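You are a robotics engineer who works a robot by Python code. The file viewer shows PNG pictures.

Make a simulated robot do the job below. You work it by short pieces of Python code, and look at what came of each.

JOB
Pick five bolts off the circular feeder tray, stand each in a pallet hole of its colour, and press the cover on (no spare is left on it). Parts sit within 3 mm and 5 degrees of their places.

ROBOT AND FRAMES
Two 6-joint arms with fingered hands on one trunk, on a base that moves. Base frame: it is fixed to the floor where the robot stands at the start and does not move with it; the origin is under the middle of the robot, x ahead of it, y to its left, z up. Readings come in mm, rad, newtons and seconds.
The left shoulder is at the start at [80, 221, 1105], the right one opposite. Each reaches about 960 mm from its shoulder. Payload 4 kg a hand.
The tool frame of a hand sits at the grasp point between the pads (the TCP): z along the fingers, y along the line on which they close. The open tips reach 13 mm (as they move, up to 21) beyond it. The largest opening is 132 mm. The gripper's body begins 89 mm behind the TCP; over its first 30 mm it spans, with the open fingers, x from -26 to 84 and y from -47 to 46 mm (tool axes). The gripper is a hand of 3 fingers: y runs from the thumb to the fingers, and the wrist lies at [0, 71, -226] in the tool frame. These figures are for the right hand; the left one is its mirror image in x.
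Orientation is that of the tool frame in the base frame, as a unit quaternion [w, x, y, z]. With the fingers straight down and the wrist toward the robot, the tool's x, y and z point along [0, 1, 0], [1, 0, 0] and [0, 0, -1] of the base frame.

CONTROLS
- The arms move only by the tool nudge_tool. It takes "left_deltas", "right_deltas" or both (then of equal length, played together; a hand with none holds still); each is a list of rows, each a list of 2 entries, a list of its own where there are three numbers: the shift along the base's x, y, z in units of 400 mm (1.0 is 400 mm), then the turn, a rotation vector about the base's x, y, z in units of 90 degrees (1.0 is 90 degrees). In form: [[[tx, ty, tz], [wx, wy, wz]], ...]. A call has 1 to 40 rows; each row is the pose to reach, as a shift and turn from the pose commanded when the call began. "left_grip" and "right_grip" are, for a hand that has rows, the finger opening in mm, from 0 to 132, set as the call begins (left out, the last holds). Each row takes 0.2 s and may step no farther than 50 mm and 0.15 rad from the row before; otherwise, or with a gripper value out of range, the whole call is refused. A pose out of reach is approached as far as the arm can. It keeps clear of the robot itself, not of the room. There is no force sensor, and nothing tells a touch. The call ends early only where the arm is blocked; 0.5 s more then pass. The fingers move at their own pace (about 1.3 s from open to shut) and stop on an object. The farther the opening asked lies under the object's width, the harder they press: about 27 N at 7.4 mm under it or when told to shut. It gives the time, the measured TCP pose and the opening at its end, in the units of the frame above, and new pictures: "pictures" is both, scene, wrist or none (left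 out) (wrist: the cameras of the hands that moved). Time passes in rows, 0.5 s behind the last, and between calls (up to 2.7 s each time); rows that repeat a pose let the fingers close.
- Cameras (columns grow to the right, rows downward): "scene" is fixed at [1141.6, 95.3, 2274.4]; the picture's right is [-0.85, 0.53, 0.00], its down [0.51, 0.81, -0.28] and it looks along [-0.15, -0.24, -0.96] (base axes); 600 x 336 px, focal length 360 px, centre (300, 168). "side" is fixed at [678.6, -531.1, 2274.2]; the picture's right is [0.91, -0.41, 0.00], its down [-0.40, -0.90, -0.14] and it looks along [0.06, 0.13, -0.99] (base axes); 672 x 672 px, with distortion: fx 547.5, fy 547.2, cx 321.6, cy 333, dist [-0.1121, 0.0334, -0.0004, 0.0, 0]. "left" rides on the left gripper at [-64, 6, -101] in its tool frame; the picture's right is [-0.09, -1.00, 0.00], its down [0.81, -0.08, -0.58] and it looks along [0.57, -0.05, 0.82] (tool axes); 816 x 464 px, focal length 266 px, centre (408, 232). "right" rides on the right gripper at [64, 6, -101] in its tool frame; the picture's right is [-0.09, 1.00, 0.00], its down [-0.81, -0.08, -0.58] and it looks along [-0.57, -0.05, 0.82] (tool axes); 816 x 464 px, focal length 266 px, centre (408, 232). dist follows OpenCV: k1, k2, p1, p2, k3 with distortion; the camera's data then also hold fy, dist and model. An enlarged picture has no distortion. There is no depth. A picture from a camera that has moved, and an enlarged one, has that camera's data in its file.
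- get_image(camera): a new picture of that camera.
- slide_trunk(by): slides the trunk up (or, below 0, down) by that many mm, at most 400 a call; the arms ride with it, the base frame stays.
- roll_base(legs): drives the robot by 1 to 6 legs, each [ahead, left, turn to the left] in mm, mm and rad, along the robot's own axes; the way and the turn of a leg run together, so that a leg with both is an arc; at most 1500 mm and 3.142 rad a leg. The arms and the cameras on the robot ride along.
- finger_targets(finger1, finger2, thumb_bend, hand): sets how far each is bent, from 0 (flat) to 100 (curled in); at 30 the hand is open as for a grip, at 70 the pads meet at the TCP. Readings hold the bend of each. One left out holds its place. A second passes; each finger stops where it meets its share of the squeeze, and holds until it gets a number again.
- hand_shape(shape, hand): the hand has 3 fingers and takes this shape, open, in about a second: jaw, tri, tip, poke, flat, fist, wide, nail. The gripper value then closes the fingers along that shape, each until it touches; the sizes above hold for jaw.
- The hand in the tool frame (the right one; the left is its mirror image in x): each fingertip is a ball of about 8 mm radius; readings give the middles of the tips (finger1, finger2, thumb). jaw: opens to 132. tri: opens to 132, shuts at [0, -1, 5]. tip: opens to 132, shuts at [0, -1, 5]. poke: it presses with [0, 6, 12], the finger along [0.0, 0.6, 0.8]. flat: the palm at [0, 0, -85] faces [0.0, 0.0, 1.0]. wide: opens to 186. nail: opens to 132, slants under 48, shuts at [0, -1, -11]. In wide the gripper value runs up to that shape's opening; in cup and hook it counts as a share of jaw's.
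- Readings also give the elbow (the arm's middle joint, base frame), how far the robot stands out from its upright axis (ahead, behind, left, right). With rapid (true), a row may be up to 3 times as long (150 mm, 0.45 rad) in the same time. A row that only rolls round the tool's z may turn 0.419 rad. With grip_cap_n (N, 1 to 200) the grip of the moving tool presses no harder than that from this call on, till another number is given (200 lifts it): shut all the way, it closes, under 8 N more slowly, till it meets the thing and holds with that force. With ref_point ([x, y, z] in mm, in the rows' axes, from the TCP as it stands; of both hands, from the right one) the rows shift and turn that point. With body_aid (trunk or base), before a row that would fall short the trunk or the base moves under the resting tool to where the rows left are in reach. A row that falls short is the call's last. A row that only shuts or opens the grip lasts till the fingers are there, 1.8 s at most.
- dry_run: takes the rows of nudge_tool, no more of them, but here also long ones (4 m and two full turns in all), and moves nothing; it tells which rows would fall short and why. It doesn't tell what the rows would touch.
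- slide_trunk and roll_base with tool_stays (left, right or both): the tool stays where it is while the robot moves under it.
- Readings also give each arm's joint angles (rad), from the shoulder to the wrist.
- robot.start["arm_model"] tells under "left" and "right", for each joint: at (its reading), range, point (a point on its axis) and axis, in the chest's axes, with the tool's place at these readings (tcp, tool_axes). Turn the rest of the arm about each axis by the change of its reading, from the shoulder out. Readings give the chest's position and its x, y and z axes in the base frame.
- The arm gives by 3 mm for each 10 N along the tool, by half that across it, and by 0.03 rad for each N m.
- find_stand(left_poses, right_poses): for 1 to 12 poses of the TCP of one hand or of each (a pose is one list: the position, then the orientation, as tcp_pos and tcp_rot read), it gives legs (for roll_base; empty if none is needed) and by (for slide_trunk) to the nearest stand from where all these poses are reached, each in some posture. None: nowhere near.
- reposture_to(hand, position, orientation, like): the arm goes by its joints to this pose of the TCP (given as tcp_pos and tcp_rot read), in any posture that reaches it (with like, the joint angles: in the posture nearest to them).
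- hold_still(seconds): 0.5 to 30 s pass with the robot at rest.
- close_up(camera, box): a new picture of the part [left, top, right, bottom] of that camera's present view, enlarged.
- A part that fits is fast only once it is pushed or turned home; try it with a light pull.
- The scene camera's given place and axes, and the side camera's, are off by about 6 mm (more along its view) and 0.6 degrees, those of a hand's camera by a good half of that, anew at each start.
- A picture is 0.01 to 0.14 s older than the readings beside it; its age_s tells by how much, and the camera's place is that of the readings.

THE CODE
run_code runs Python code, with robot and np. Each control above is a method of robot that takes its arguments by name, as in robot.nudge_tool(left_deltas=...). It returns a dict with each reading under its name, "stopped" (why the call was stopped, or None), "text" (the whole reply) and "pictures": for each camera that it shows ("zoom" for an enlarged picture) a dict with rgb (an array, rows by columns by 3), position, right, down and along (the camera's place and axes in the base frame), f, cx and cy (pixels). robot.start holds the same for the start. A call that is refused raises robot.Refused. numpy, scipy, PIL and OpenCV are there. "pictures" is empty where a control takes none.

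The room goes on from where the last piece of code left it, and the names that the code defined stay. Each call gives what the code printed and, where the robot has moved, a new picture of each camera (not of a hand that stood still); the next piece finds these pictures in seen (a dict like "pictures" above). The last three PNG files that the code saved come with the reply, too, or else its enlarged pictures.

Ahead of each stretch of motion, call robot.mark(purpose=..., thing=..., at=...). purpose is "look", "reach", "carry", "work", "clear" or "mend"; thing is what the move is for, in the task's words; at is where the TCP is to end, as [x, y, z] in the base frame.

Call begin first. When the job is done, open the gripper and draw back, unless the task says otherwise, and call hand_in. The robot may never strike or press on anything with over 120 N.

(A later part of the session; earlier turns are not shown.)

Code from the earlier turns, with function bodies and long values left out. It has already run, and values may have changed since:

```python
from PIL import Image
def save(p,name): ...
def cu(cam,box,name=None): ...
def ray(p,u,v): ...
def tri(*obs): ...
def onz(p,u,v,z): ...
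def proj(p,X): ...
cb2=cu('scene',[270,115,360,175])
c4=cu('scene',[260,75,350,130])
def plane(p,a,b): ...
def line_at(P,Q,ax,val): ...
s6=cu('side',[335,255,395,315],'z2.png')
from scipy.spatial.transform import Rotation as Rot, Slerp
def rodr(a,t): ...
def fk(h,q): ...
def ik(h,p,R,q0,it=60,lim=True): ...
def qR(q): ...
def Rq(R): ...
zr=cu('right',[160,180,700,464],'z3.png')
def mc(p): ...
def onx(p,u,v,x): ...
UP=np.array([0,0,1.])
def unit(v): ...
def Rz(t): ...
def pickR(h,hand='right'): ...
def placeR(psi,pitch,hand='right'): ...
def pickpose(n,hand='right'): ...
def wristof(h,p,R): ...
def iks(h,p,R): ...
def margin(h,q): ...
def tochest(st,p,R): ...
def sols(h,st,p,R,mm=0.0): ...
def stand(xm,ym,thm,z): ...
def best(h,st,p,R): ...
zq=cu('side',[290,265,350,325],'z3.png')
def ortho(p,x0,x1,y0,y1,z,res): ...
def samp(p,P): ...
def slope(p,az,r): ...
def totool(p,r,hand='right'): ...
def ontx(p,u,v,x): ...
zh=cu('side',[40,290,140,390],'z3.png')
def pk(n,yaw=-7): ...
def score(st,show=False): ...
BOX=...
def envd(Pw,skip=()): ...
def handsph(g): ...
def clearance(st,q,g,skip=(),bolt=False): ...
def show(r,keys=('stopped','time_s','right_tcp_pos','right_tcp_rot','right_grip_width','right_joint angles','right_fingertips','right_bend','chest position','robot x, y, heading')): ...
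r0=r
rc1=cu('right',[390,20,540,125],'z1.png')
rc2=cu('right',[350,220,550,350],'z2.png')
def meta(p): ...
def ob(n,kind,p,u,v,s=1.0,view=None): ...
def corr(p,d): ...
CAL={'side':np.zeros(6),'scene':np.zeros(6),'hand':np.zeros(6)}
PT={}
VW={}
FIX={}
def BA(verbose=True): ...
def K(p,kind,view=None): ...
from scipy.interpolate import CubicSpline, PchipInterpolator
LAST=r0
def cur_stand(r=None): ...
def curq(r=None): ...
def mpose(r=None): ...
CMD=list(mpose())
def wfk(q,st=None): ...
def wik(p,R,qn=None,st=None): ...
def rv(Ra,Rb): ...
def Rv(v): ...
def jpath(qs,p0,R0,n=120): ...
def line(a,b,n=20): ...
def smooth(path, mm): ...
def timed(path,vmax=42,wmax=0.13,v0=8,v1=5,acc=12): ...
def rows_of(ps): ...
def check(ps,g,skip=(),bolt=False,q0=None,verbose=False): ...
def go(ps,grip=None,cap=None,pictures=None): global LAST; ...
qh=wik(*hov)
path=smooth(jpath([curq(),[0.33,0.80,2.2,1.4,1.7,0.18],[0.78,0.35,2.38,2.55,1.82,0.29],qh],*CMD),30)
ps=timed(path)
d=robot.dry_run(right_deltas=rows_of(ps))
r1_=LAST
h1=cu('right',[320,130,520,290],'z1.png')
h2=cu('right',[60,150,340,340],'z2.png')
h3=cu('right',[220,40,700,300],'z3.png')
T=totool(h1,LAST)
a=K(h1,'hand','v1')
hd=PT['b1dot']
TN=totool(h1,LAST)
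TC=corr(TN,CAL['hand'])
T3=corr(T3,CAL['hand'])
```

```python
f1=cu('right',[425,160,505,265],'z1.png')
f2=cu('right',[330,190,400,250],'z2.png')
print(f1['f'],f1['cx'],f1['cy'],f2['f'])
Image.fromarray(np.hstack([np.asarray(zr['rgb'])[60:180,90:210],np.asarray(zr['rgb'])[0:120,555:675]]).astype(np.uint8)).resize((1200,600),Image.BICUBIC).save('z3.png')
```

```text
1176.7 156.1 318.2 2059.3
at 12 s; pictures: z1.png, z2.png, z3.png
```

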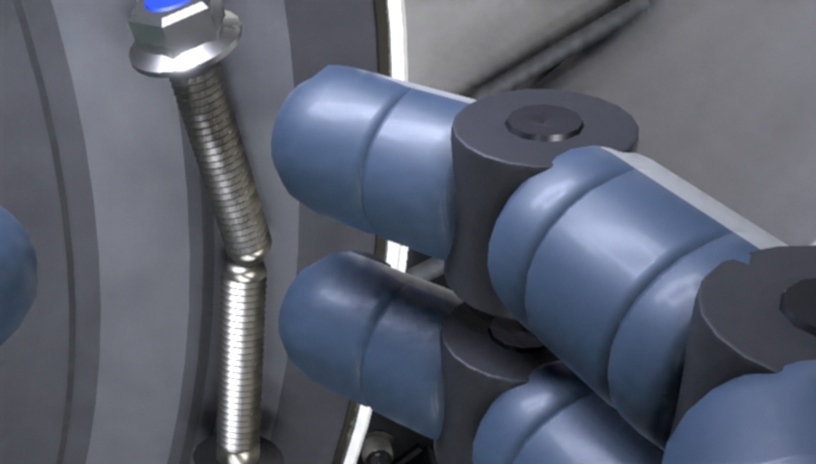

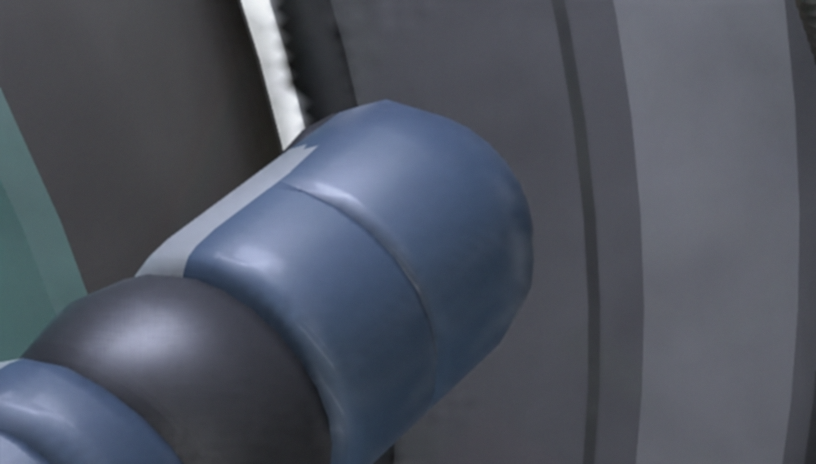

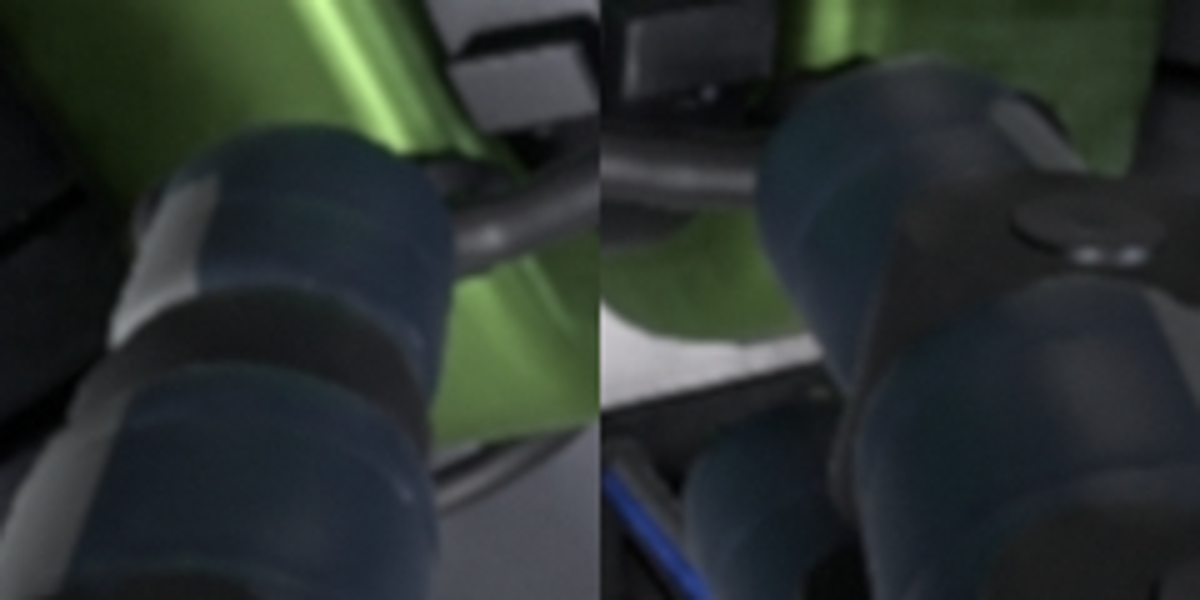

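```python
Ts=[totool(robot.start['pictures']['right'],robot.start),totool(rc1,r0),totool(h1,r1_)]
np.set_printoptions(precision=3)
for T in Ts:print(T['position'],T['right'],T['down'],T['along'])
al=unit(np.mean([T['along'] for T in Ts],0));ri=np.mean([T['right'] for T in Ts],0);ri[2]=0;ri=unit(ri-al*(ri@al));NOM=dict(position=np.array([64,6,-101.]),right=ri,down=np.cross(al,ri),along=al)
np.set_printoptions(precision=2)
def nom(p): o=meta(p);o.update(NOM);return o
for n,p,uv,X in[('t_f1',f1,(353,146),(12,20.9,5.3)),('t_f2',f1,(353,322),(-12,20.9,5.3)),('t_th',f2,(390,243),(0,-21.8,4.2)),('o_th',zr,(148.4,113),(0,-75.2,4)),('o_f1',zr,(617,38),(12,74.3,5.2))]:
    FIX[n]=(np.array(X,float),0.4);ob(n,'hand',nom(p),*uv,p['f']/300)
BA()
def TK(p): return corr(nom(p),CAL['hand'])
print(PT['b1dot'],[proj(TK(f1),t) for t in([12,20.9,5.3],[-12,20.9,5.3])],proj(TK(f2),[0,-21.8,4.2]))
print('DIP',ontx(TK(h3),470,263,21.5),'PIP',ontx(TK(h3),583,335,23),'outer',ontx(TK(h3),505,268,21.5),ontx(TK(h3),641,345,23),'thumb PIP',ontx(TK(h3),60,418,11),'thumb DIP',ontx(TK(h3),195,357,0))
a=K(h1,'hand','v1');hd=PT['b1dot']
print('tip',onz(a,434,252,hd[2]-5),'flange',onz(a,357,120,hd[2]-0.8),onz(a,428,106,hd[2]-0.8),VW)
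```

```text
[  64.9    6.3 -102.3] [-0.093  0.996  0.002] [-0.815 -0.075 -0.575] [-0.573 -0.055  0.818]
[  63.057    7.709 -101.102] [-0.092  0.996 -0.002] [-0.814 -0.077 -0.575] [-0.573 -0.051  0.818]
[ 64.404   4.592 -99.539] [-0.092  0.996 -0.001] [-0.816 -0.076 -0.574] [-0.571 -0.052  0.819]
{'side': array([ 2.88, -1.07, -2.41,  1.14, -0.49, -0.77]), 'scene': array([-1.21,  0.76, -6.72, -0.32,  4.64, -4.88]), 'hand': array([-0.42, -0.88, -6.66,  4.27,  2.19,  1.04])}
{'Bend': array([653.9,  88.1, 713.4]), 'Bmid': array([644.4, 141.1, 713.5]), 'Rfar': array([634.9, 194.5, 712.9]), 'Rmid': array([614.1, 163.6, 712.2]), 'Rnear': array([623.7, 110.2, 712.7]), 'b1dot': array([ 767.1, -290. ,  990.3]), 'center': array([ 983.1, -382.5,  971.2]), 'edot': array([ 889.7, -346. ,  964.5]), 'o_f1': array([11.9, 74. ,  5.3]), 'o_th': array([ -0.1, -75.3,   3.9]), 'ped h2': array([861. , 185.4, 987.6]), 'ped h3': array([1007.7,  212.6,  989. ]), 'ped hole': array([881.8,  67.5, 989.9]), 'plate corner': array([ 796.6, -337.9, 1027. ]), 'pscrew': array([ 794.3, -361.7, 1034.2]), 'screw': array([ 863.2, -223.3,  980.5]), 'screw2': array([1011. , -184.9,  981.7]), 't_f1': array([11.8, 21.3,  5.1]), 't_f2': array([-11.8,  21.3,   5.4]), 't_th': array([  0.2, -22. ,   4.3]), 'tablebolt': array([429.8,  73.8, 677.3])}
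big res [('plate corner', 'scene', None, array([ 2.9, -0.1])), ('plate corner', 'hand', 'v0', array([-0.1, -2.6]))]
[ 767.11 -290.02  990.32] [array([345.3 , 141.21]), array([345.35, 328.13])] [399.21 250.05]
DIP [ 21.5   35.66 -13.48] PIP [ 23.    45.04 -45.32] outer [ 21.5   42.11 -17.22] [ 23.    52.1  -49.02] thumb PIP [ 11.   -49.23 -43.27] thumb DIP [  0.   -32.79 -11.61]
tip [ 783.15 -246.33  985.32] flange [ 776.62 -286.96  989.52] [ 762.29 -280.32  989.52] {'v0': array([ 0.14, -0.16,  0.16,  0.56,  0.54,  0.68]), 'v1': array([ 0.06, -0.07, -0.27,  0.12, -0.23, -0.71])}
at 12 s; pictures: none, as the robot has not moved
```

```python
def Fm(p): return np.array([p['right'],p['down'],p['along']],float).T
def est_tool(p,view=None):
    a=K(p,'hand',view);b=corr(NOM,CAL['hand']);R=Rot.from_matrix(Fm(a)@Fm(b).T).as_matrix();return a['position']-R@b['position'],R
def sync(p,view=None):
    a=est_tool(p,view);print('sync shift',a[0]-CMD[0],np.degrees(rv(a[1],CMD[1])));CMD[0]=a[0];CMD[1]=Rv(rv(a[1],CMD[1])*0.5)@CMD[1]
sync(h1,'v1')
h=unit([-0.345,-0.939,0]);Rg=Rz(np.radians(-11))@pickR(h);pg=PT['b1dot']-15*h+1.0*Rg[:,1];pg[2]=996.0
print(pg)
ps=timed(line(CMD,(pg,Rg)),vmax=20,v0=6,v1=3,acc=5);check(ps,26)
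r=go(ps)
g1=cu('right',[320,130,520,290],'z1.png');g2=cu('right',[200,60,620,330],'z2.png')
```

```text
sync shift [ 3.09 -2.65  0.52] [-0.02  0.21 -0.15]
[ 771.43 -275.42  996.  ]
rows 5 joint margin (np.float64(0.035), 1) max joint step 0.04 end q [0.94 0.12 2.28 2.83 1.75 0.33] {'win': (33, 'row', 1, 'sph', 33), 'sensor': (24, 'row', 0, 'sph', 41), 'ring': (1, 'row', 4, 'sph', 25), 'wall': (15, 'row', 3, 'sph', 33), 'track': (25, 'row', 4, 'sph', 33), 'floor': (46, 'row', 4, 'sph', 32)}
t 13.6 stopped None tcp [ 768.5 -273.4  996.6] err [-2.9  2.   0.6] rot err [0.04 0.16 0.1 ] grip 25.7 q [0.94 0.12 2.28 2.83 1.76 0.33] chest [147.4, -141.7, 1362.7]
at 14 s; pictures: scene, right, side, z1.png, z2.png
```

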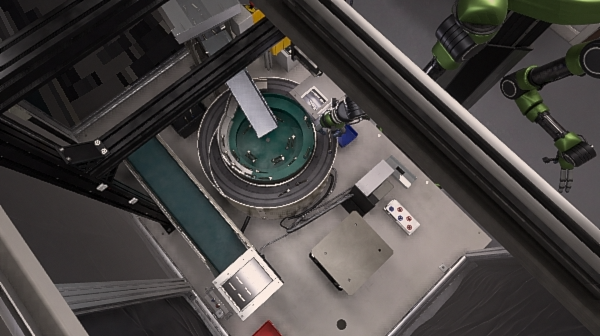

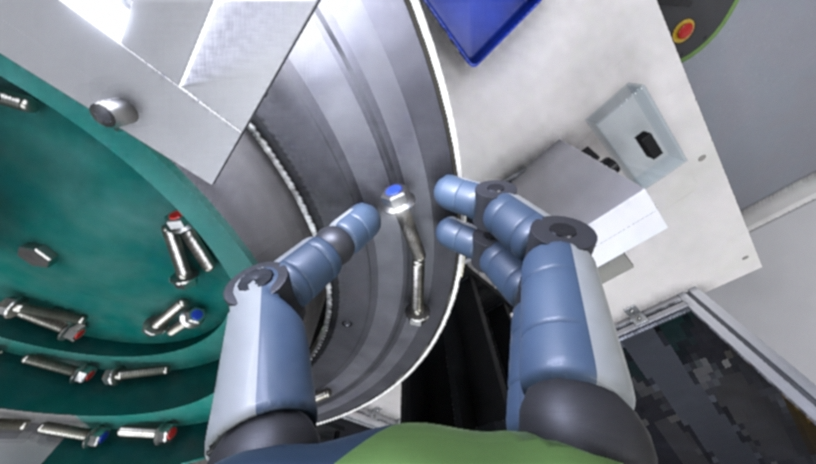

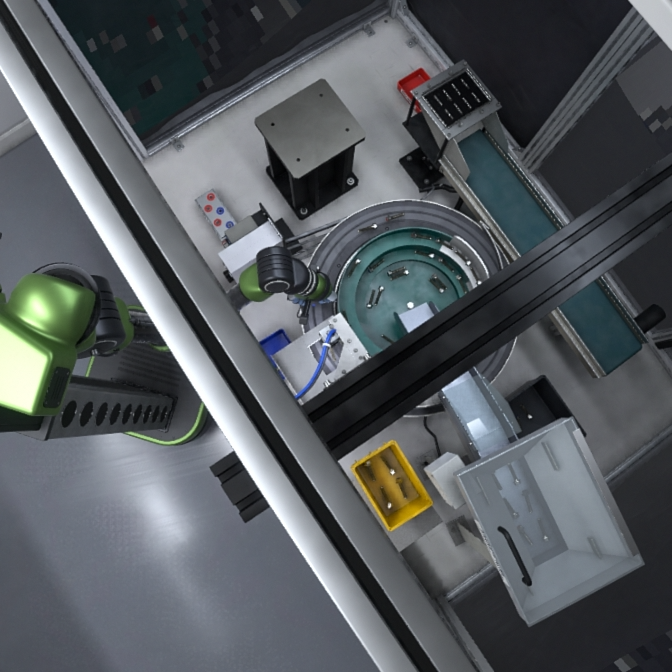

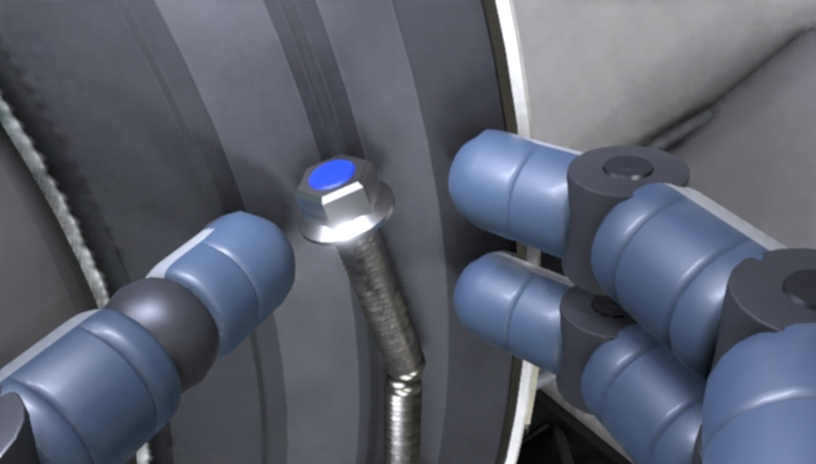

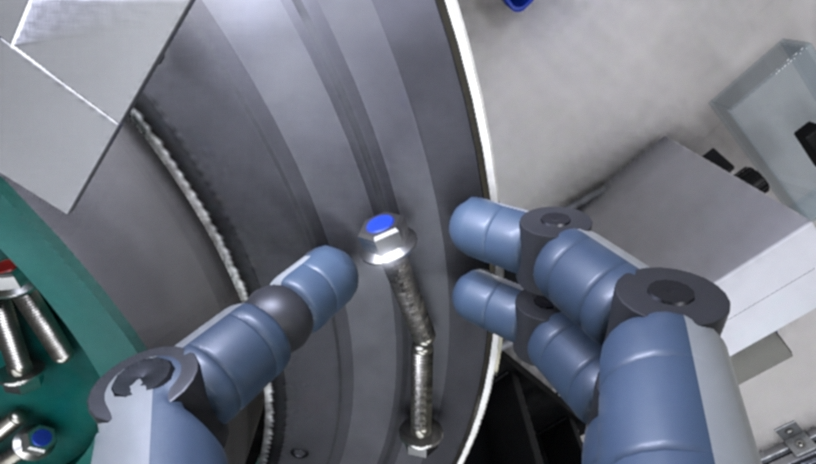

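```python
r2_=LAST
g3=cu('right',[0,90,300,345],'z3.png')
ob('b1dot','hand',g1,331,174,1.5,'v2');ob('screw','hand',g2,299,453.5,1,'v2');ob('plate corner','hand',g2,67,213,2,'v2')
BA(False);print(CAL,VW,PT['b1dot'],PT['screw'])
p,R=est_tool(g1,'v2');print('tool',p,'reading',mpose()[0]);a=K(g1,'hand','v2')
print('dot in tool',R.T@(PT['b1dot']-p))
T=TK(g1)
def ontz(p,u,v,z): return onz(p,u,v,z)
for z in(4,5,6,7):
    A_,B_=ontz(T,298,228,z),ontz(T,394,205,z);print(z,'dot',ontz(T,331,174,z-.8),'flange',(A_+B_)/2,np.linalg.norm(A_-B_),'tip',ontz(T,406,368,z+4.3))
print('tool z of ring by screw',p[2]-PT['screw'][2])
```

```text
{'side': array([ 2.78, -1.07, -2.55,  0.92, -0.23, -0.67]), 'scene': array([-1.17,  0.61, -6.9 , -0.25,  4.37, -4.54]), 'hand': array([-0.4 , -0.91, -6.63,  4.02,  2.01,  1.01])} {'v0': array([ 0.12, -0.15,  0.17,  0.45,  0.46,  0.72]), 'v1': array([-0.2 , -0.19, -0.41,  0.45, -0.46, -0.92]), 'v2': array([ 0.27,  0.14,  0.14, -0.27,  0.28,  0.15])} [ 767.26 -290.28  989.45] [ 863.4  -223.73  980.57]
tool [ 770.38 -274.73  995.49] reading [ 768.5 -273.4  996.6]
dot in tool [14.91 -5.4   6.05]
4 dot [16.43 -5.08  3.2 ] flange [ 8.32 -3.75  4.  ] 16.179400745492543 tip [-28.12   3.74   8.3 ]
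5 dot [15.96 -5.19  4.2 ] flange [ 7.77 -3.84  5.  ] 16.326619506299213 tip [-28.97   3.72   9.3 ]
6 dot [15.48 -5.29  5.2 ] flange [ 7.22 -3.93  6.  ] 16.47383826710588 tip [-29.81   3.7   10.3 ]
7 dot [15.   -5.39  6.2 ] flange [ 6.67 -4.02  7.  ] 16.621057027912546 tip [-30.66   3.68  11.3 ]
tool z of ring by screw 14.92083749654796
at 14 s; pictures: z3.png
```

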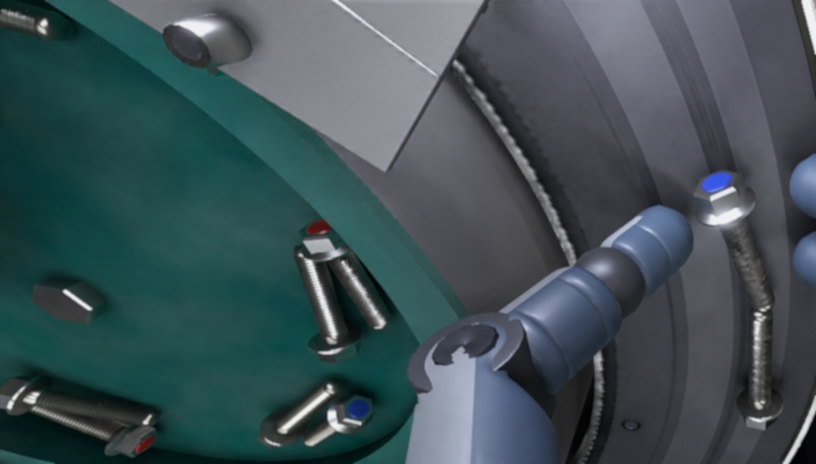

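```python
tgt=(CMD[0]+CMD[1]@np.array([0,-1.8,1.5]),CMD[1])
r=go([tgt]*3,grip=0,cap=8);print(r['right_fingertips'],r['right_bend'])
g1=cu('right',[320,130,520,290],'z1.png')
```

```text
t 14.8 stopped None tcp [ 770.6 -275.5  995.3] err [-2.4  0.9  0.8] rot err [ 0.04  0.16 -0.  ] grip 6.7 q [0.94 0.12 2.27 2.83 1.75 0.33] chest [147.2, -141.7, 1362.7]
[[11.7, 12.3, 4.7], [-12.3, 7.1, 4.7], [0.7, -14.5, 4.0]] [68.0, 70.0, 66.0]
at 15 s; pictures: scene, right, side, z1.png
```

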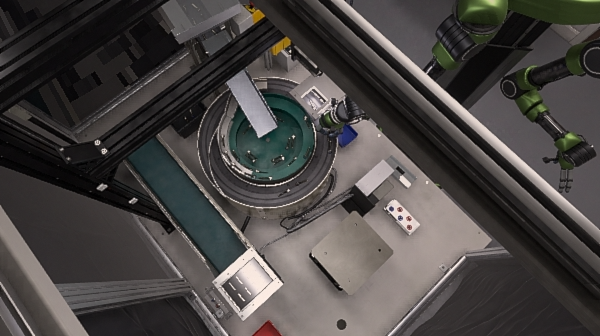

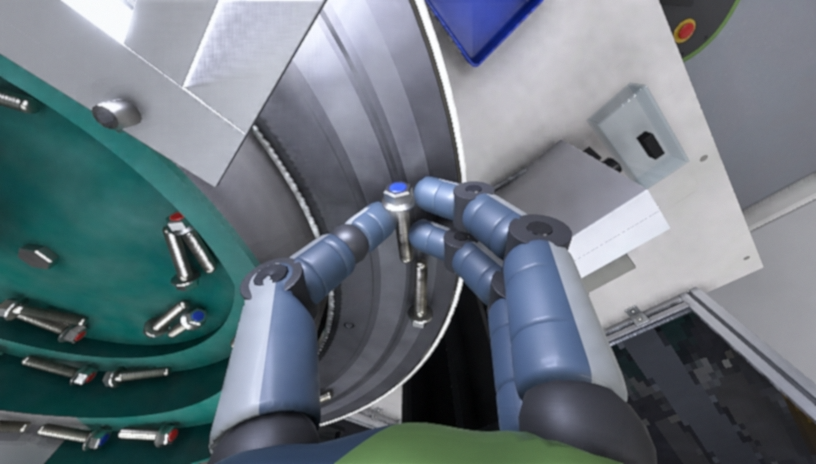

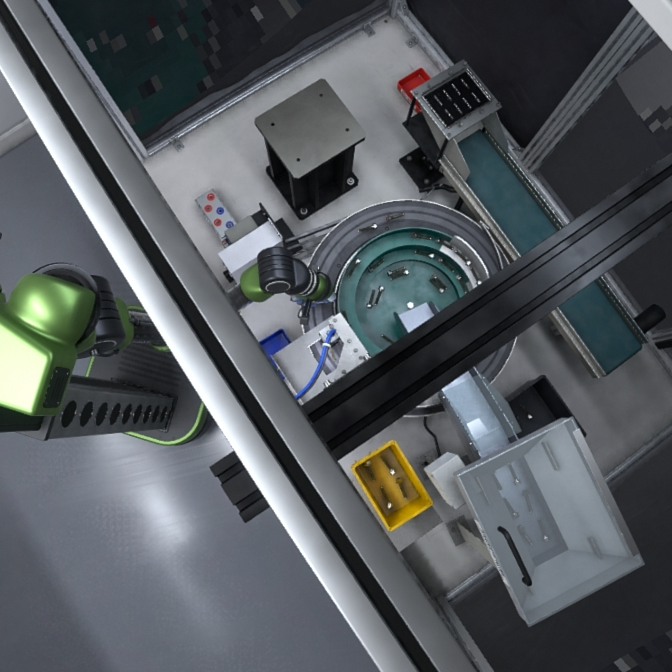

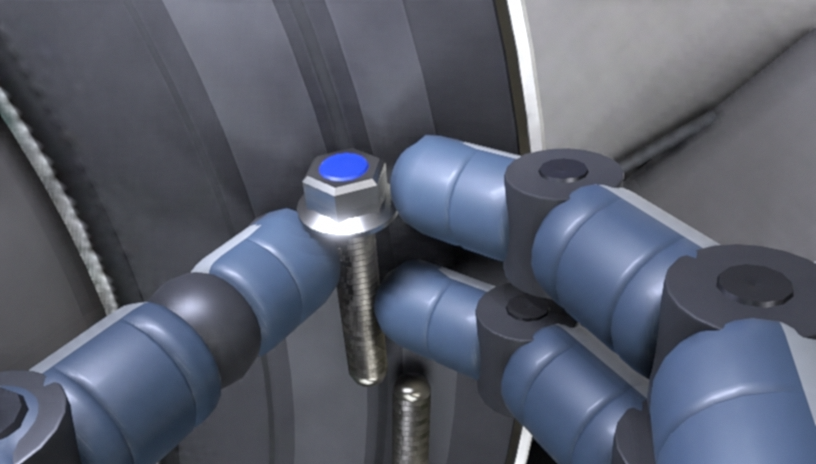

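```python
robot.mark(purpose='carry',thing='blue bolt to its blue pallet hole',at=[640,142,738])
ps=[(CMD[0]+[0,0,z],CMD[1]) for z in(4,11,19,29,40,48)]
r=go(ps);print(r['right_fingertips'],r['right_bend'])
g1=cu('right',[350,160,470,280],'z1.png')
g2=cu('scene',[305,90,365,135],'z2.png')
g3=cu('side',[280,260,340,320],'z3.png')
```

```text
t 16.6 stopped None tcp [ 771.9 -273.7 1042.3] err [-1.1  2.7 -0.2] rot err [0.04 0.16 0.1 ] grip 4.9 q [0.94 0.23 2.32 2.82 1.9  0.28] chest [147.6, -141.7, 1362.7]
[[11.3, 11.3, 5.6], [-12.3, 7.1, 4.7], [0.8, -13.2, 4.3]] [68.0, 70.0, 67.0]
at 17 s; pictures: scene, right, side, z1.png, z2.png, z3.png
```

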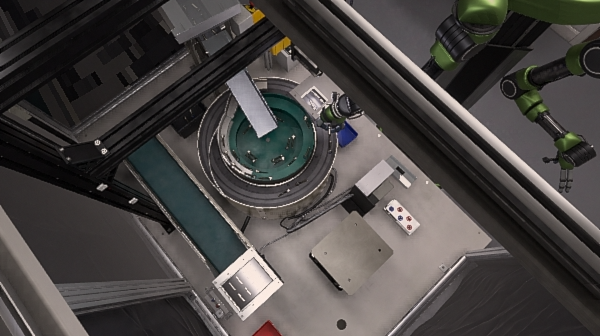

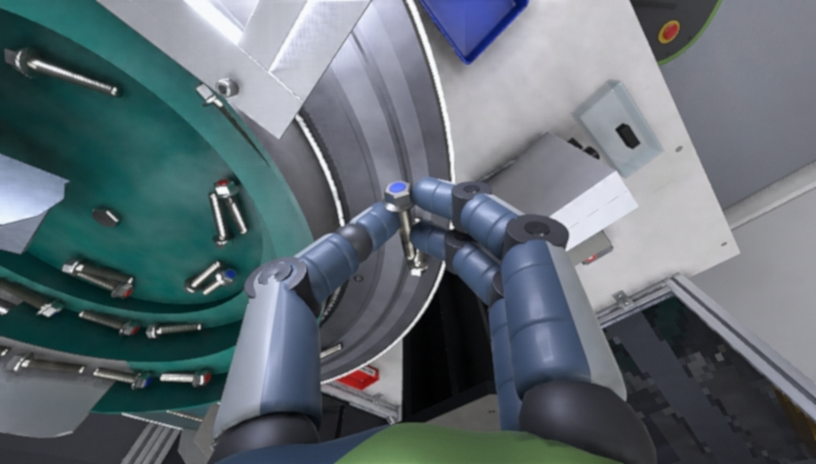

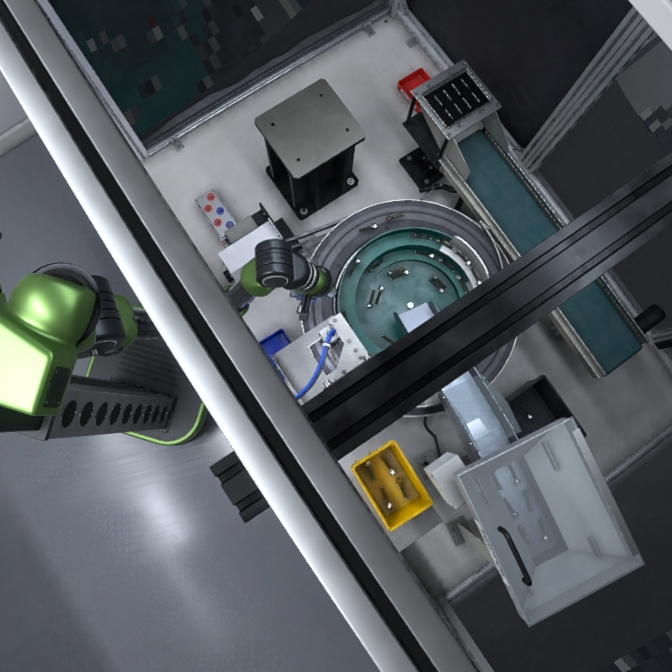

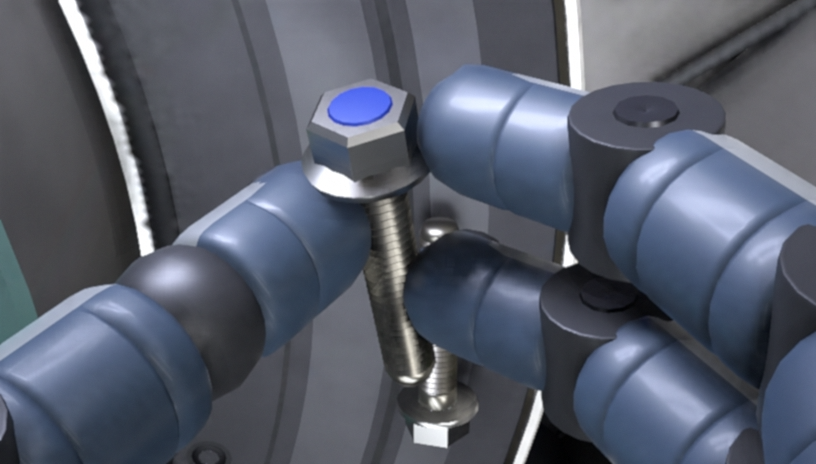

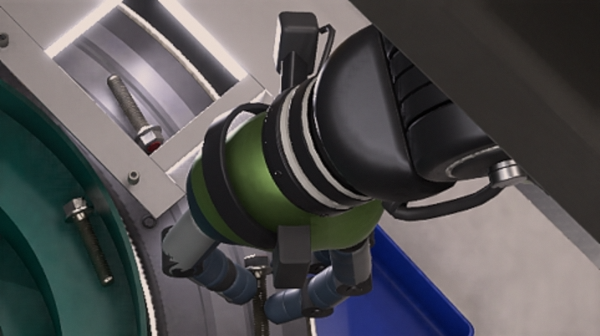

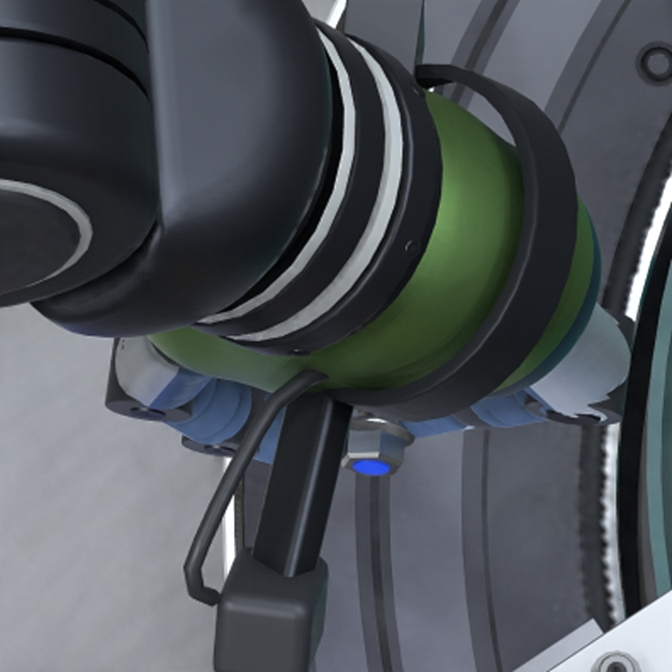

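```python
r3_=LAST
def intool(p,kind,pose):
    a=K(p,kind);o=dict(a);t,R=pose;o['position']=R.T@(a['position']-t)
    for k in('right','down','along'):o[k]=R.T@a[k]
    return o
pose3=est_tool(g1);print(pose3[0])
T=TK(g1);Sd=intool(g3,'side',pose3);Sc=intool(g2,'scene',pose3)
print('dot',tri((T,360,105),(Sd,371,467)))
dot=tri((T,360,105),(Sd,371,467))[0]
o,d=ray(T,408,374)
for L in(46,47,48):
    b=(o-dot)@d;t=-b+np.sqrt(b*b-((o-dot)@(o-dot)-L*L));print(L,'tip',o+t*d)
print('tip by scene',tri((T,408,374),(Sc,262,330)))
Z=intool(zh,'side',mpose(robot.start))
for n,a,b in[('c1',(58,381),(312,226)),('c2',(105,368),(278,226)),('c3',(75,446),(311,260)),('c4',(123,432),(276,260)),('c1b',(58,381),(278,226)),('c2b',(105,368),(312,226)),('c3b',(75,446),(276,260)),('c4b',(123,432),(311,260))]:print(n,*tri((Z,*a),(Sc,*b)))
g4=cu('scene',[318,105,352,140],'z1.png');g5=cu('right',[370,200,450,285],'z2.png')
Image.fromarray(np.asarray(zh['rgb'])[280:520,0:240].astype(np.uint8)).resize((720,720),Image.BICUBIC).save('z3.png')
```

```text
[ 772.2  -274.82 1041.23]
dot (array([17.32, -3.28,  4.05]), [0.1, 0.1])
46 tip [-28.34  -1.5    9.3 ]
47 tip [-29.22  -1.57  10.34]
48 tip [-30.09  -1.63  11.37]
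tip by scene (array([-22.31,  -1.48,   2.21]), [0.4, 0.4])
c1 [ -35.62    5.84 -158.31] [1.0, 1.0]
c2 [ -17.76   -3.07 -108.31] [2.8, 2.8]
c3 [ -53.86    4.64 -160.65] [0.2, 0.2]
c4 [ -36.48   -4.51 -109.79] [4.2, 4.2]
c1b [ -25.61   -5.95 -131.86] [0.6, 0.6]
c2b [ -28.16    8.86 -135.86] [1.2, 1.2]
c3b [ -44.15   -7.44 -133.76] [1.9, 1.9]
c4b [ -46.57    7.71 -137.82] [2.4, 2.4]
at 17 s; pictures: z1.png, z2.png, z3.png
```

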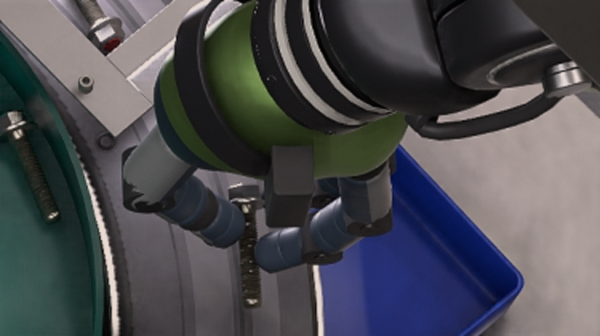

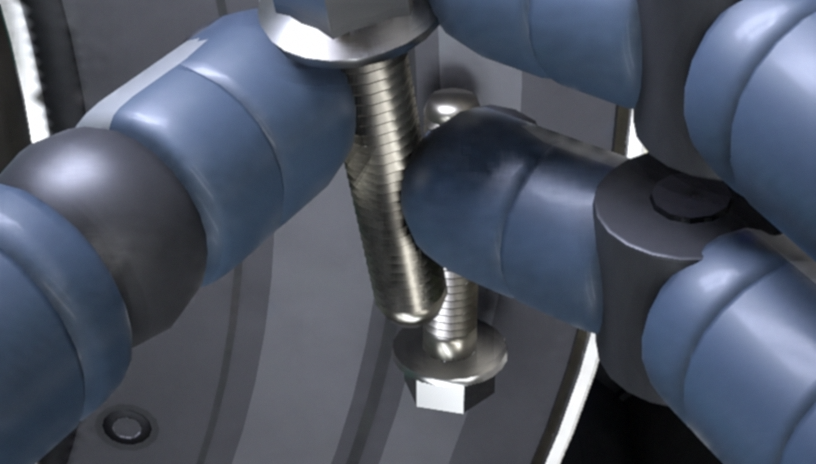

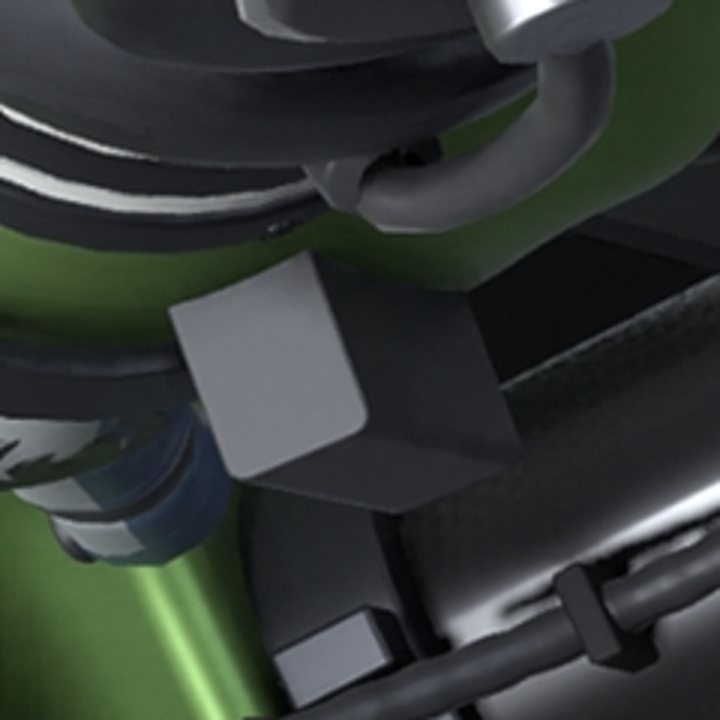

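```python
Sc4=intool(g4,'scene',pose3);print('tip',tri((T,408,374),(Sc4,252,301)))
for n in('table','ctrl','grey','plate','ped','cover','pallet','win'):b=list(BOX[n]);b[5]+=7;BOX[n]=tuple(b)
_hs=handsph
def handsph(g):
    y=g/2+8;L=[]
    ch=np.array([[y,5.2,8],[np.interp(y,[8,21,75],[26,36,63]),np.interp(y,[8,21,75],[-11,-13.5,-21]),9.3],[np.interp(y,[8,21,75],[42,46,52]),-45,10.8],[32,-86,12]])
    ch=np.vstack([ch,(ch[1:]+ch[:-1])/2,(3*ch[1]+ch[2])/4,(ch[1]+3*ch[2])/4])
    for x,s in((12,1),(-12,1),(0,-1)):L+=[(x,s*(a+(1 if s<0 else 0)),b,r+(.7 if s<0 else 0)) for a,b,r in ch]
    L+=[(0,-22,-110,28),(0,22,-110,28),(64,6,-106,22),(40,6,-115,22),(-42,0,-120,13),(-42,0,-150,13),(0,0,-140,42),(0,26,-172,46)]
    return np.array(L,float)
_envd=envd
def envd(Pw,skip=()): 
    a=_envd(Pw,skip);b=_envd(Pw-[0,0,3.5],skip)
    for n in('ring','wall','track','floor'):
        if n in a:a[n]=b[n]
    return a
def align(a,b):
    v=np.cross(a,b);s=np.linalg.norm(v);return Rv(v/s*np.arctan2(s,a@b)) if s>1e-9 else np.eye(3)
def place_pose(hole,psi,dot,tip,dz):
    R=placeR(np.radians(psi),0);R=align(R@unit(tip-dot),-UP)@R
    return np.array(hole)+[0,0,dz]-R@tip,R
IH=[dot,np.array([-29.2,-1.6,10.3])]
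hov=place_pose(PT['Bmid'],-2,*IH,24);qh=wik(*hov);print(hov[0],qh)
pre=(hov[0]+[-8,0,70],hov[1]);qp=wik(*pre);print(qp)
q0=curq()
path=smooth(jpath([q0,[0.55,0.15,2.25,2.55,1.62,0.42],[-0.15,-0.08,1.75,1.75,1.15,0.75],qp,qh],*CMD),30)
ps=timed(path,vmax=40,wmax=0.12);check(ps,8,bolt=True,verbose=True)
d=robot.dry_run(right_deltas=rows_of(ps));print(d['text'])
```

```text
tip (array([-28.14,  -1.35,   9.03]), [0.1, 0.1])
[638.19 138.33 767.34] [-0.54 -0.07  1.16  1.2   0.82  0.7 ]
[-0.57 -0.16  1.48  1.43  0.79  0.39]
0 [0.9  0.22 2.31 2.79 1.86 0.29] [ 779. -264. 1041.]
1 [0.82 0.2  2.31 2.74 1.8  0.31] [ 789. -241. 1038.]
2 [0.7  0.18 2.29 2.67 1.72 0.35] [ 801. -207. 1033.]
3 [0.58 0.16 2.26 2.57 1.63 0.41] [ 809. -170. 1024.]
4 [0.45 0.12 2.2  2.45 1.55 0.49] [ 812. -134. 1008.]
5 [0.34 0.09 2.12 2.31 1.48 0.6 ] [ 809. -104.  983.]
6 [0.22 0.05 2.03 2.16 1.41 0.7 ] [802. -79. 955.]
7 [0.14 0.02 1.96 2.05 1.36 0.76] [794. -61. 934.]
8 [ 0.07 -0.01  1.9   1.96  1.31  0.79] [785. -45. 918.]
9 [ 0.   -0.03  1.85  1.89  1.27  0.8 ] [777. -32. 906.]
10 [-0.05 -0.05  1.81  1.84  1.23  0.79] [768. -19. 897.]
11 [-0.1  -0.07  1.78  1.79  1.19  0.78] [759.  -6. 890.]
12 [-0.15 -0.08  1.75  1.75  1.15  0.75] [750.   8. 885.]
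13 [-0.2  -0.09  1.73  1.71  1.11  0.72] [740.  21. 880.]
14 [-0.24 -0.11  1.7   1.68  1.07  0.68] [730.  34. 877.]
15 [-0.29 -0.12  1.68  1.65  1.03  0.63] [719.  47. 874.]
16 [-0.33 -0.13  1.66  1.63  1.    0.59] [708.  61. 871.]
17 [-0.37 -0.14  1.64  1.6   0.96  0.55] [696.  74. 868.]
18 [-0.42 -0.15  1.62  1.57  0.92  0.5 ] [684.  88. 865.]
19 [-0.46 -0.16  1.6   1.54  0.89  0.46] [671. 102. 861.]
20 [-0.5  -0.17  1.57  1.51  0.85  0.42] [656. 115. 855.]
21 [-0.54 -0.17  1.53  1.47  0.81  0.4 ] [641. 129. 847.]
22 [-0.58 -0.16  1.45  1.41  0.78  0.4 ] [626. 142. 830.]
23 [-0.57 -0.12  1.3   1.3   0.79  0.53] [626. 145. 797.]
24 [-0.55 -0.08  1.21  1.23  0.81  0.64] [634. 141. 777.]
25 [-0.54 -0.07  1.16  1.2   0.82  0.7 ] [638. 138. 767.]
rows 26 joint margin (np.float64(0.073), 0) max joint step 0.15 end q [-0.54 -0.07  1.16  1.2   0.82  0.7 ] {'win': (51, 'row', 0, 'sph', 37), 'sensor': (35, 'row', 0, 'sph', 47), 'ring': (25, 'row', 4, 'sph', 36), 'wall': (34, 'row', 0, 'sph', 37), 'track': (52, 'row', 0, 'sph', 40), 'plate': (-13, 'row', 10, 'sph', 27), 'ctrl': (1, 'row', 11, 'sph', 27), 'ped': (37, 'row', 9, 'sph', 38), 'grey': (-6, 'row', 14, 'sph', 28), 'cover': (30, 'row', 25, 'sph', 17), 'pallet': (21, 'row', 25, 'sph', 53), 'table': (54, 'row', 25, 'sph', 49)}
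every row is in reach
right fingertips at the last pose, as now bent (base frame): [[644.0, 128.0, 778.0], [640.0, 133.0, 754.0], [641.0, 153.0, 767.0]]
at 17 s; pictures: scene, side
```

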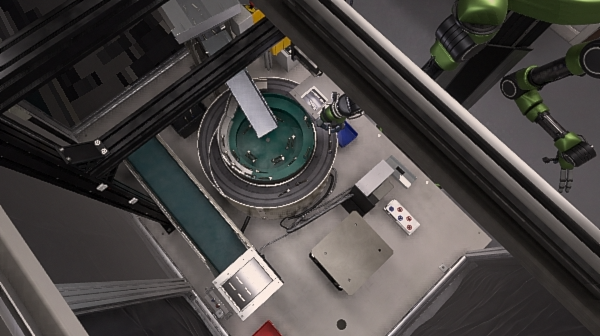

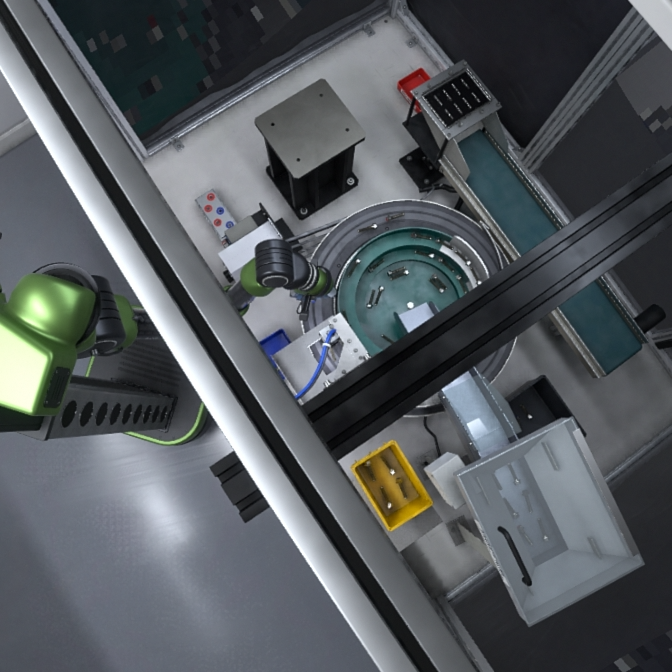

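```python
def cpath(pts,R0,R1,prof=None,n=150,Rmid=None):
    pts=np.array(pts,float);d=np.r_[0,np.cumsum(np.linalg.norm(np.diff(pts,axis=0),axis=1))];d/=d[-1]
    cs=CubicSpline(d,pts,bc_type='natural');prof=prof or([0,.9,1],[0,1,1]);f=PchipInterpolator(*prof);v=rv(R1,R0);out=[]
    for s in np.linspace(0,1,n):
        t=float(f(s));R=Rv(v*t)@R0
        if Rmid is not None:R=Rv(np.array(Rmid)*np.sin(np.pi*t))@R
        out.append((cs(s),R))
    return out
IH=[dot,np.array([-28.5,-1.4,9.4])]
hov=place_pose(PT['Bmid'],-2,*IH,24)
path=cpath([CMD[0],[768,-195,1056],[725,-30,1005],[662,108,895],hov[0]+[0,-2,45],hov[0]],CMD[1],hov[1],([0,.1,.85,1],[0,.06,.98,1]))
ps=timed(path,vmax=40,wmax=0.12);check(ps,8,bolt=True,verbose=True)
d=robot.dry_run(right_deltas=rows_of(ps));print(d['text'])
```

```text
0 [0.89 0.22 2.33 2.78 1.89 0.28] [ 773. -263. 1046.]
1 [0.8  0.22 2.35 2.72 1.89 0.28] [ 772. -239. 1051.]
2 [0.67 0.2  2.38 2.63 1.86 0.27] [ 769. -204. 1056.]
3 [0.54 0.17 2.39 2.54 1.8  0.25] [ 765. -176. 1056.]
4 [0.43 0.13 2.39 2.47 1.73 0.24] [ 761. -152. 1052.]
5 [0.33 0.08 2.38 2.4  1.65 0.23] [ 756. -131. 1048.]
6 [0.24 0.04 2.37 2.34 1.58 0.22] [ 751. -112. 1042.]
7 [ 0.15 -0.    2.35  2.28  1.5   0.22] [ 746.  -94. 1035.]
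8 [ 0.07 -0.05  2.33  2.22  1.43  0.22] [ 741.  -76. 1028.]
9 [ 0.   -0.08  2.3   2.16  1.36  0.22] [ 735.  -60. 1020.]
10 [-0.07 -0.12  2.26  2.1   1.3   0.22] [ 730.  -44. 1012.]
11 [-0.13 -0.14  2.22  2.05  1.23  0.22] [ 724.  -28. 1004.]
12 [-0.19 -0.17  2.18  1.99  1.17  0.22] [718. -12. 995.]
13 [-0.24 -0.19  2.13  1.94  1.11  0.22] [712.   4. 986.]
14 [-0.28 -0.21  2.08  1.89  1.06  0.21] [706.  20. 977.]
15 [-0.32 -0.22  2.03  1.84  1.    0.21] [699.  36. 967.]
16 [-0.36 -0.23  1.98  1.79  0.94  0.2 ] [692.  52. 955.]
17 [-0.39 -0.24  1.91  1.73  0.88  0.2 ] [684.  69. 941.]
18 [-0.43 -0.24  1.84  1.67  0.83  0.21] [675.  86. 924.]
19 [-0.46 -0.23  1.74  1.59  0.78  0.25] [664. 104. 900.]
20 [-0.5  -0.2   1.61  1.48  0.76  0.33] [651. 122. 868.]
21 [-0.53 -0.16  1.45  1.38  0.79  0.46] [641. 133. 832.]
22 [-0.54 -0.11  1.3   1.27  0.81  0.59] [638. 137. 799.]
23 [-0.54 -0.08  1.19  1.2   0.83  0.68] [638. 138. 777.]
24 [-0.54 -0.06  1.13  1.17  0.84  0.73] [638. 138. 766.]
rows 25 joint margin (np.float64(0.078), 0) max joint step 0.16 end q [-0.54 -0.06  1.13  1.17  0.84  0.73] {'win': (53, 'row', 0, 'sph', 37), 'sensor': (35, 'row', 0, 'sph', 47), 'ring': (51, 'row', 0, 'sph', 36), 'wall': (42, 'row', 0, 'sph', 37), 'track': (60, 'row', 0, 'sph', 40), 'grey': (53, 'row', 19, 'sph', 35), 'cover': (27, 'row', 24, 'sph', 17), 'pallet': (20, 'row', 24, 'sph', 53), 'table': (51, 'row', 24, 'sph', 49)}
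every row is in reach
right fingertips at the last pose, as now bent (base frame): [[644.0, 128.0, 777.0], [640.0, 133.0, 753.0], [641.0, 153.0, 766.0]]
at 17 s; pictures: scene, side
```

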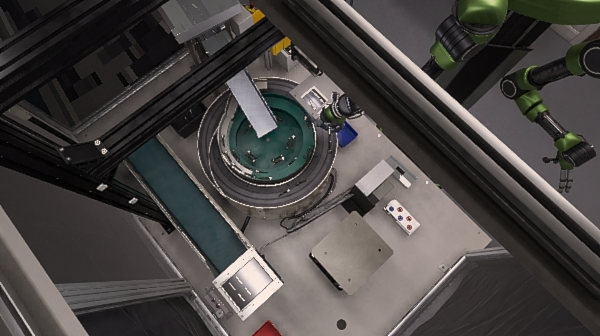

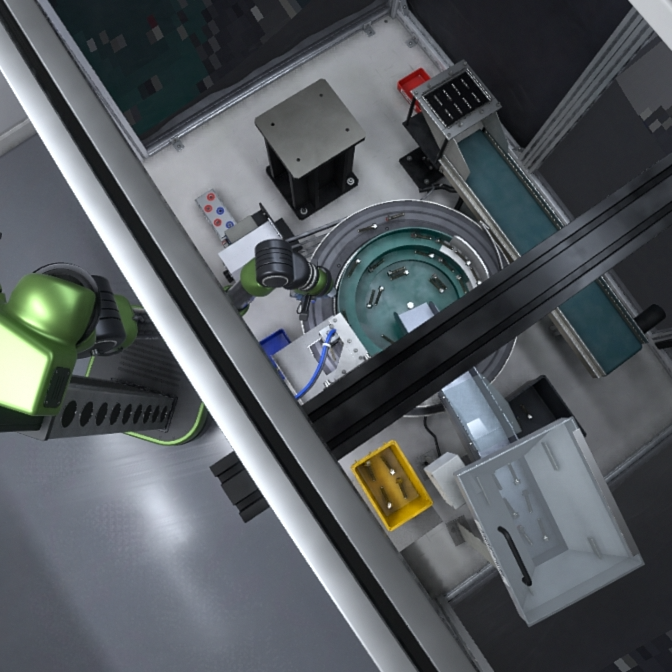

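```python
r=go(ps);print(r['right_fingertips'],r['right_bend'])
r4_=LAST
g1=cu('right',[310,160,510,350],'z1.png')
g2=cu('scene',[370,190,440,242],'z2.png')
g3=cu('side',[180,180,250,250],'z3.png')
```

```text
t 22.2 stopped None tcp [635.7 141.1 767. ] err [-2.8  2.7  0.6] rot err [-0.26  0.12 -0.01] grip 0.0 q [-0.55 -0.06  1.13  1.19  0.84  0.72] chest [146.0, -140.4, 1363.0]
[[11.9, 2.7, 4.3], [-12.7, 3.4, 4.7], [0.1, -4.5, 3.2]] [72.0, 72.0, 71.0]
at 22 s; pictures: scene, right, side, z1.png, z2.png, z3.png
```

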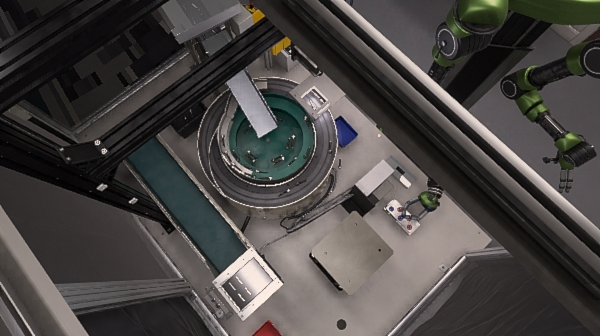

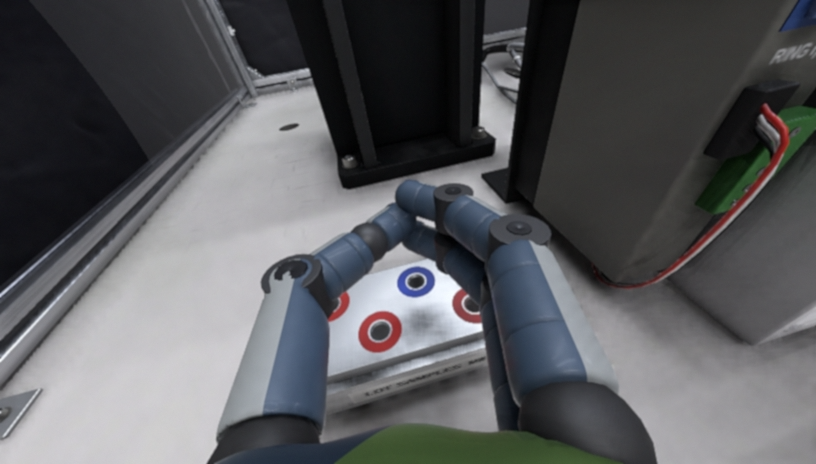

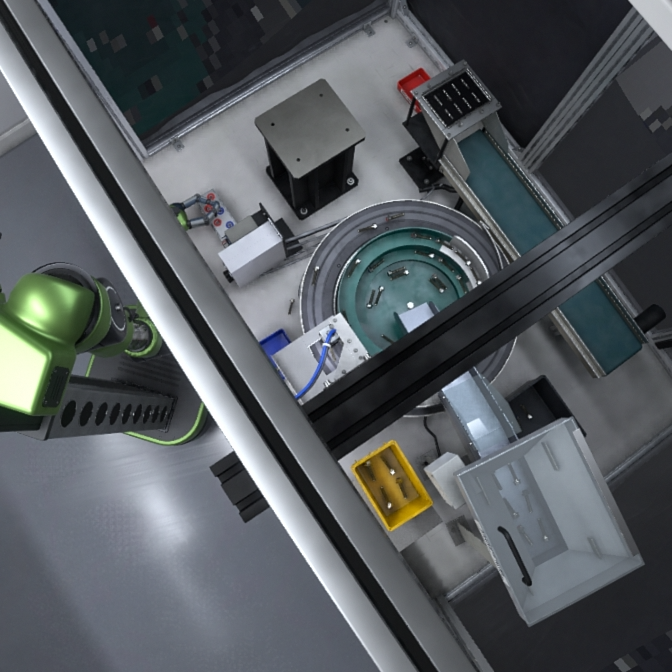

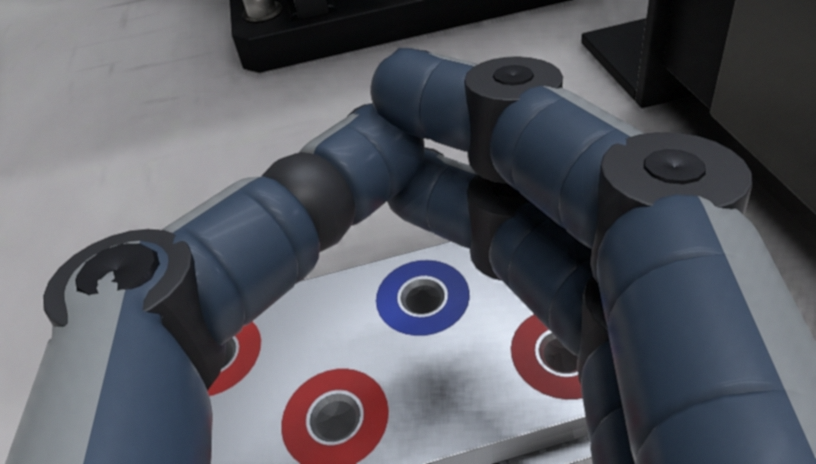

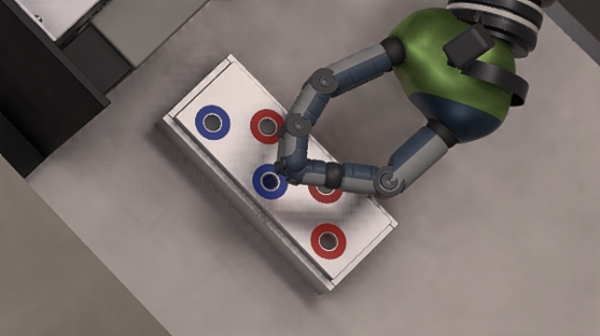

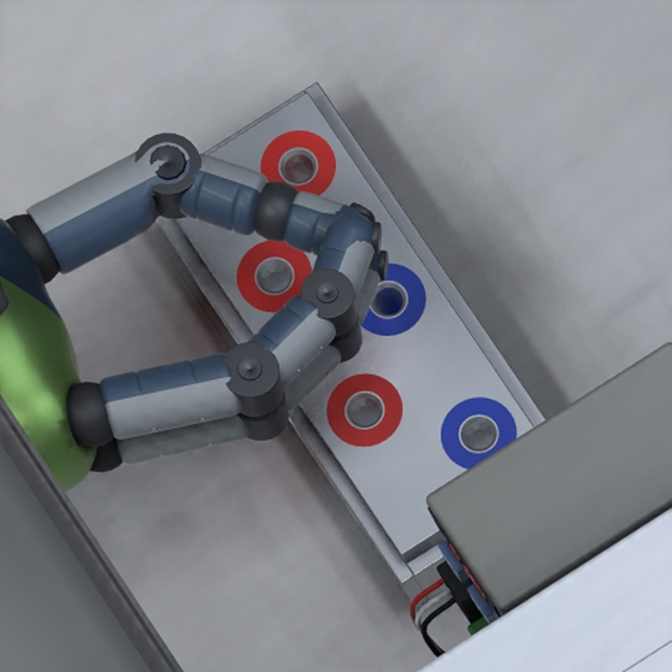

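```python
k1=cu('side',[255,245,345,345],'z1.png')
k2=cu('scene',[300,120,385,190],'z2.png')
k3=cu('side',[262,276,322,336],'z3.png')
```

```text
at 22 s; pictures: z1.png, z2.png, z3.png
```

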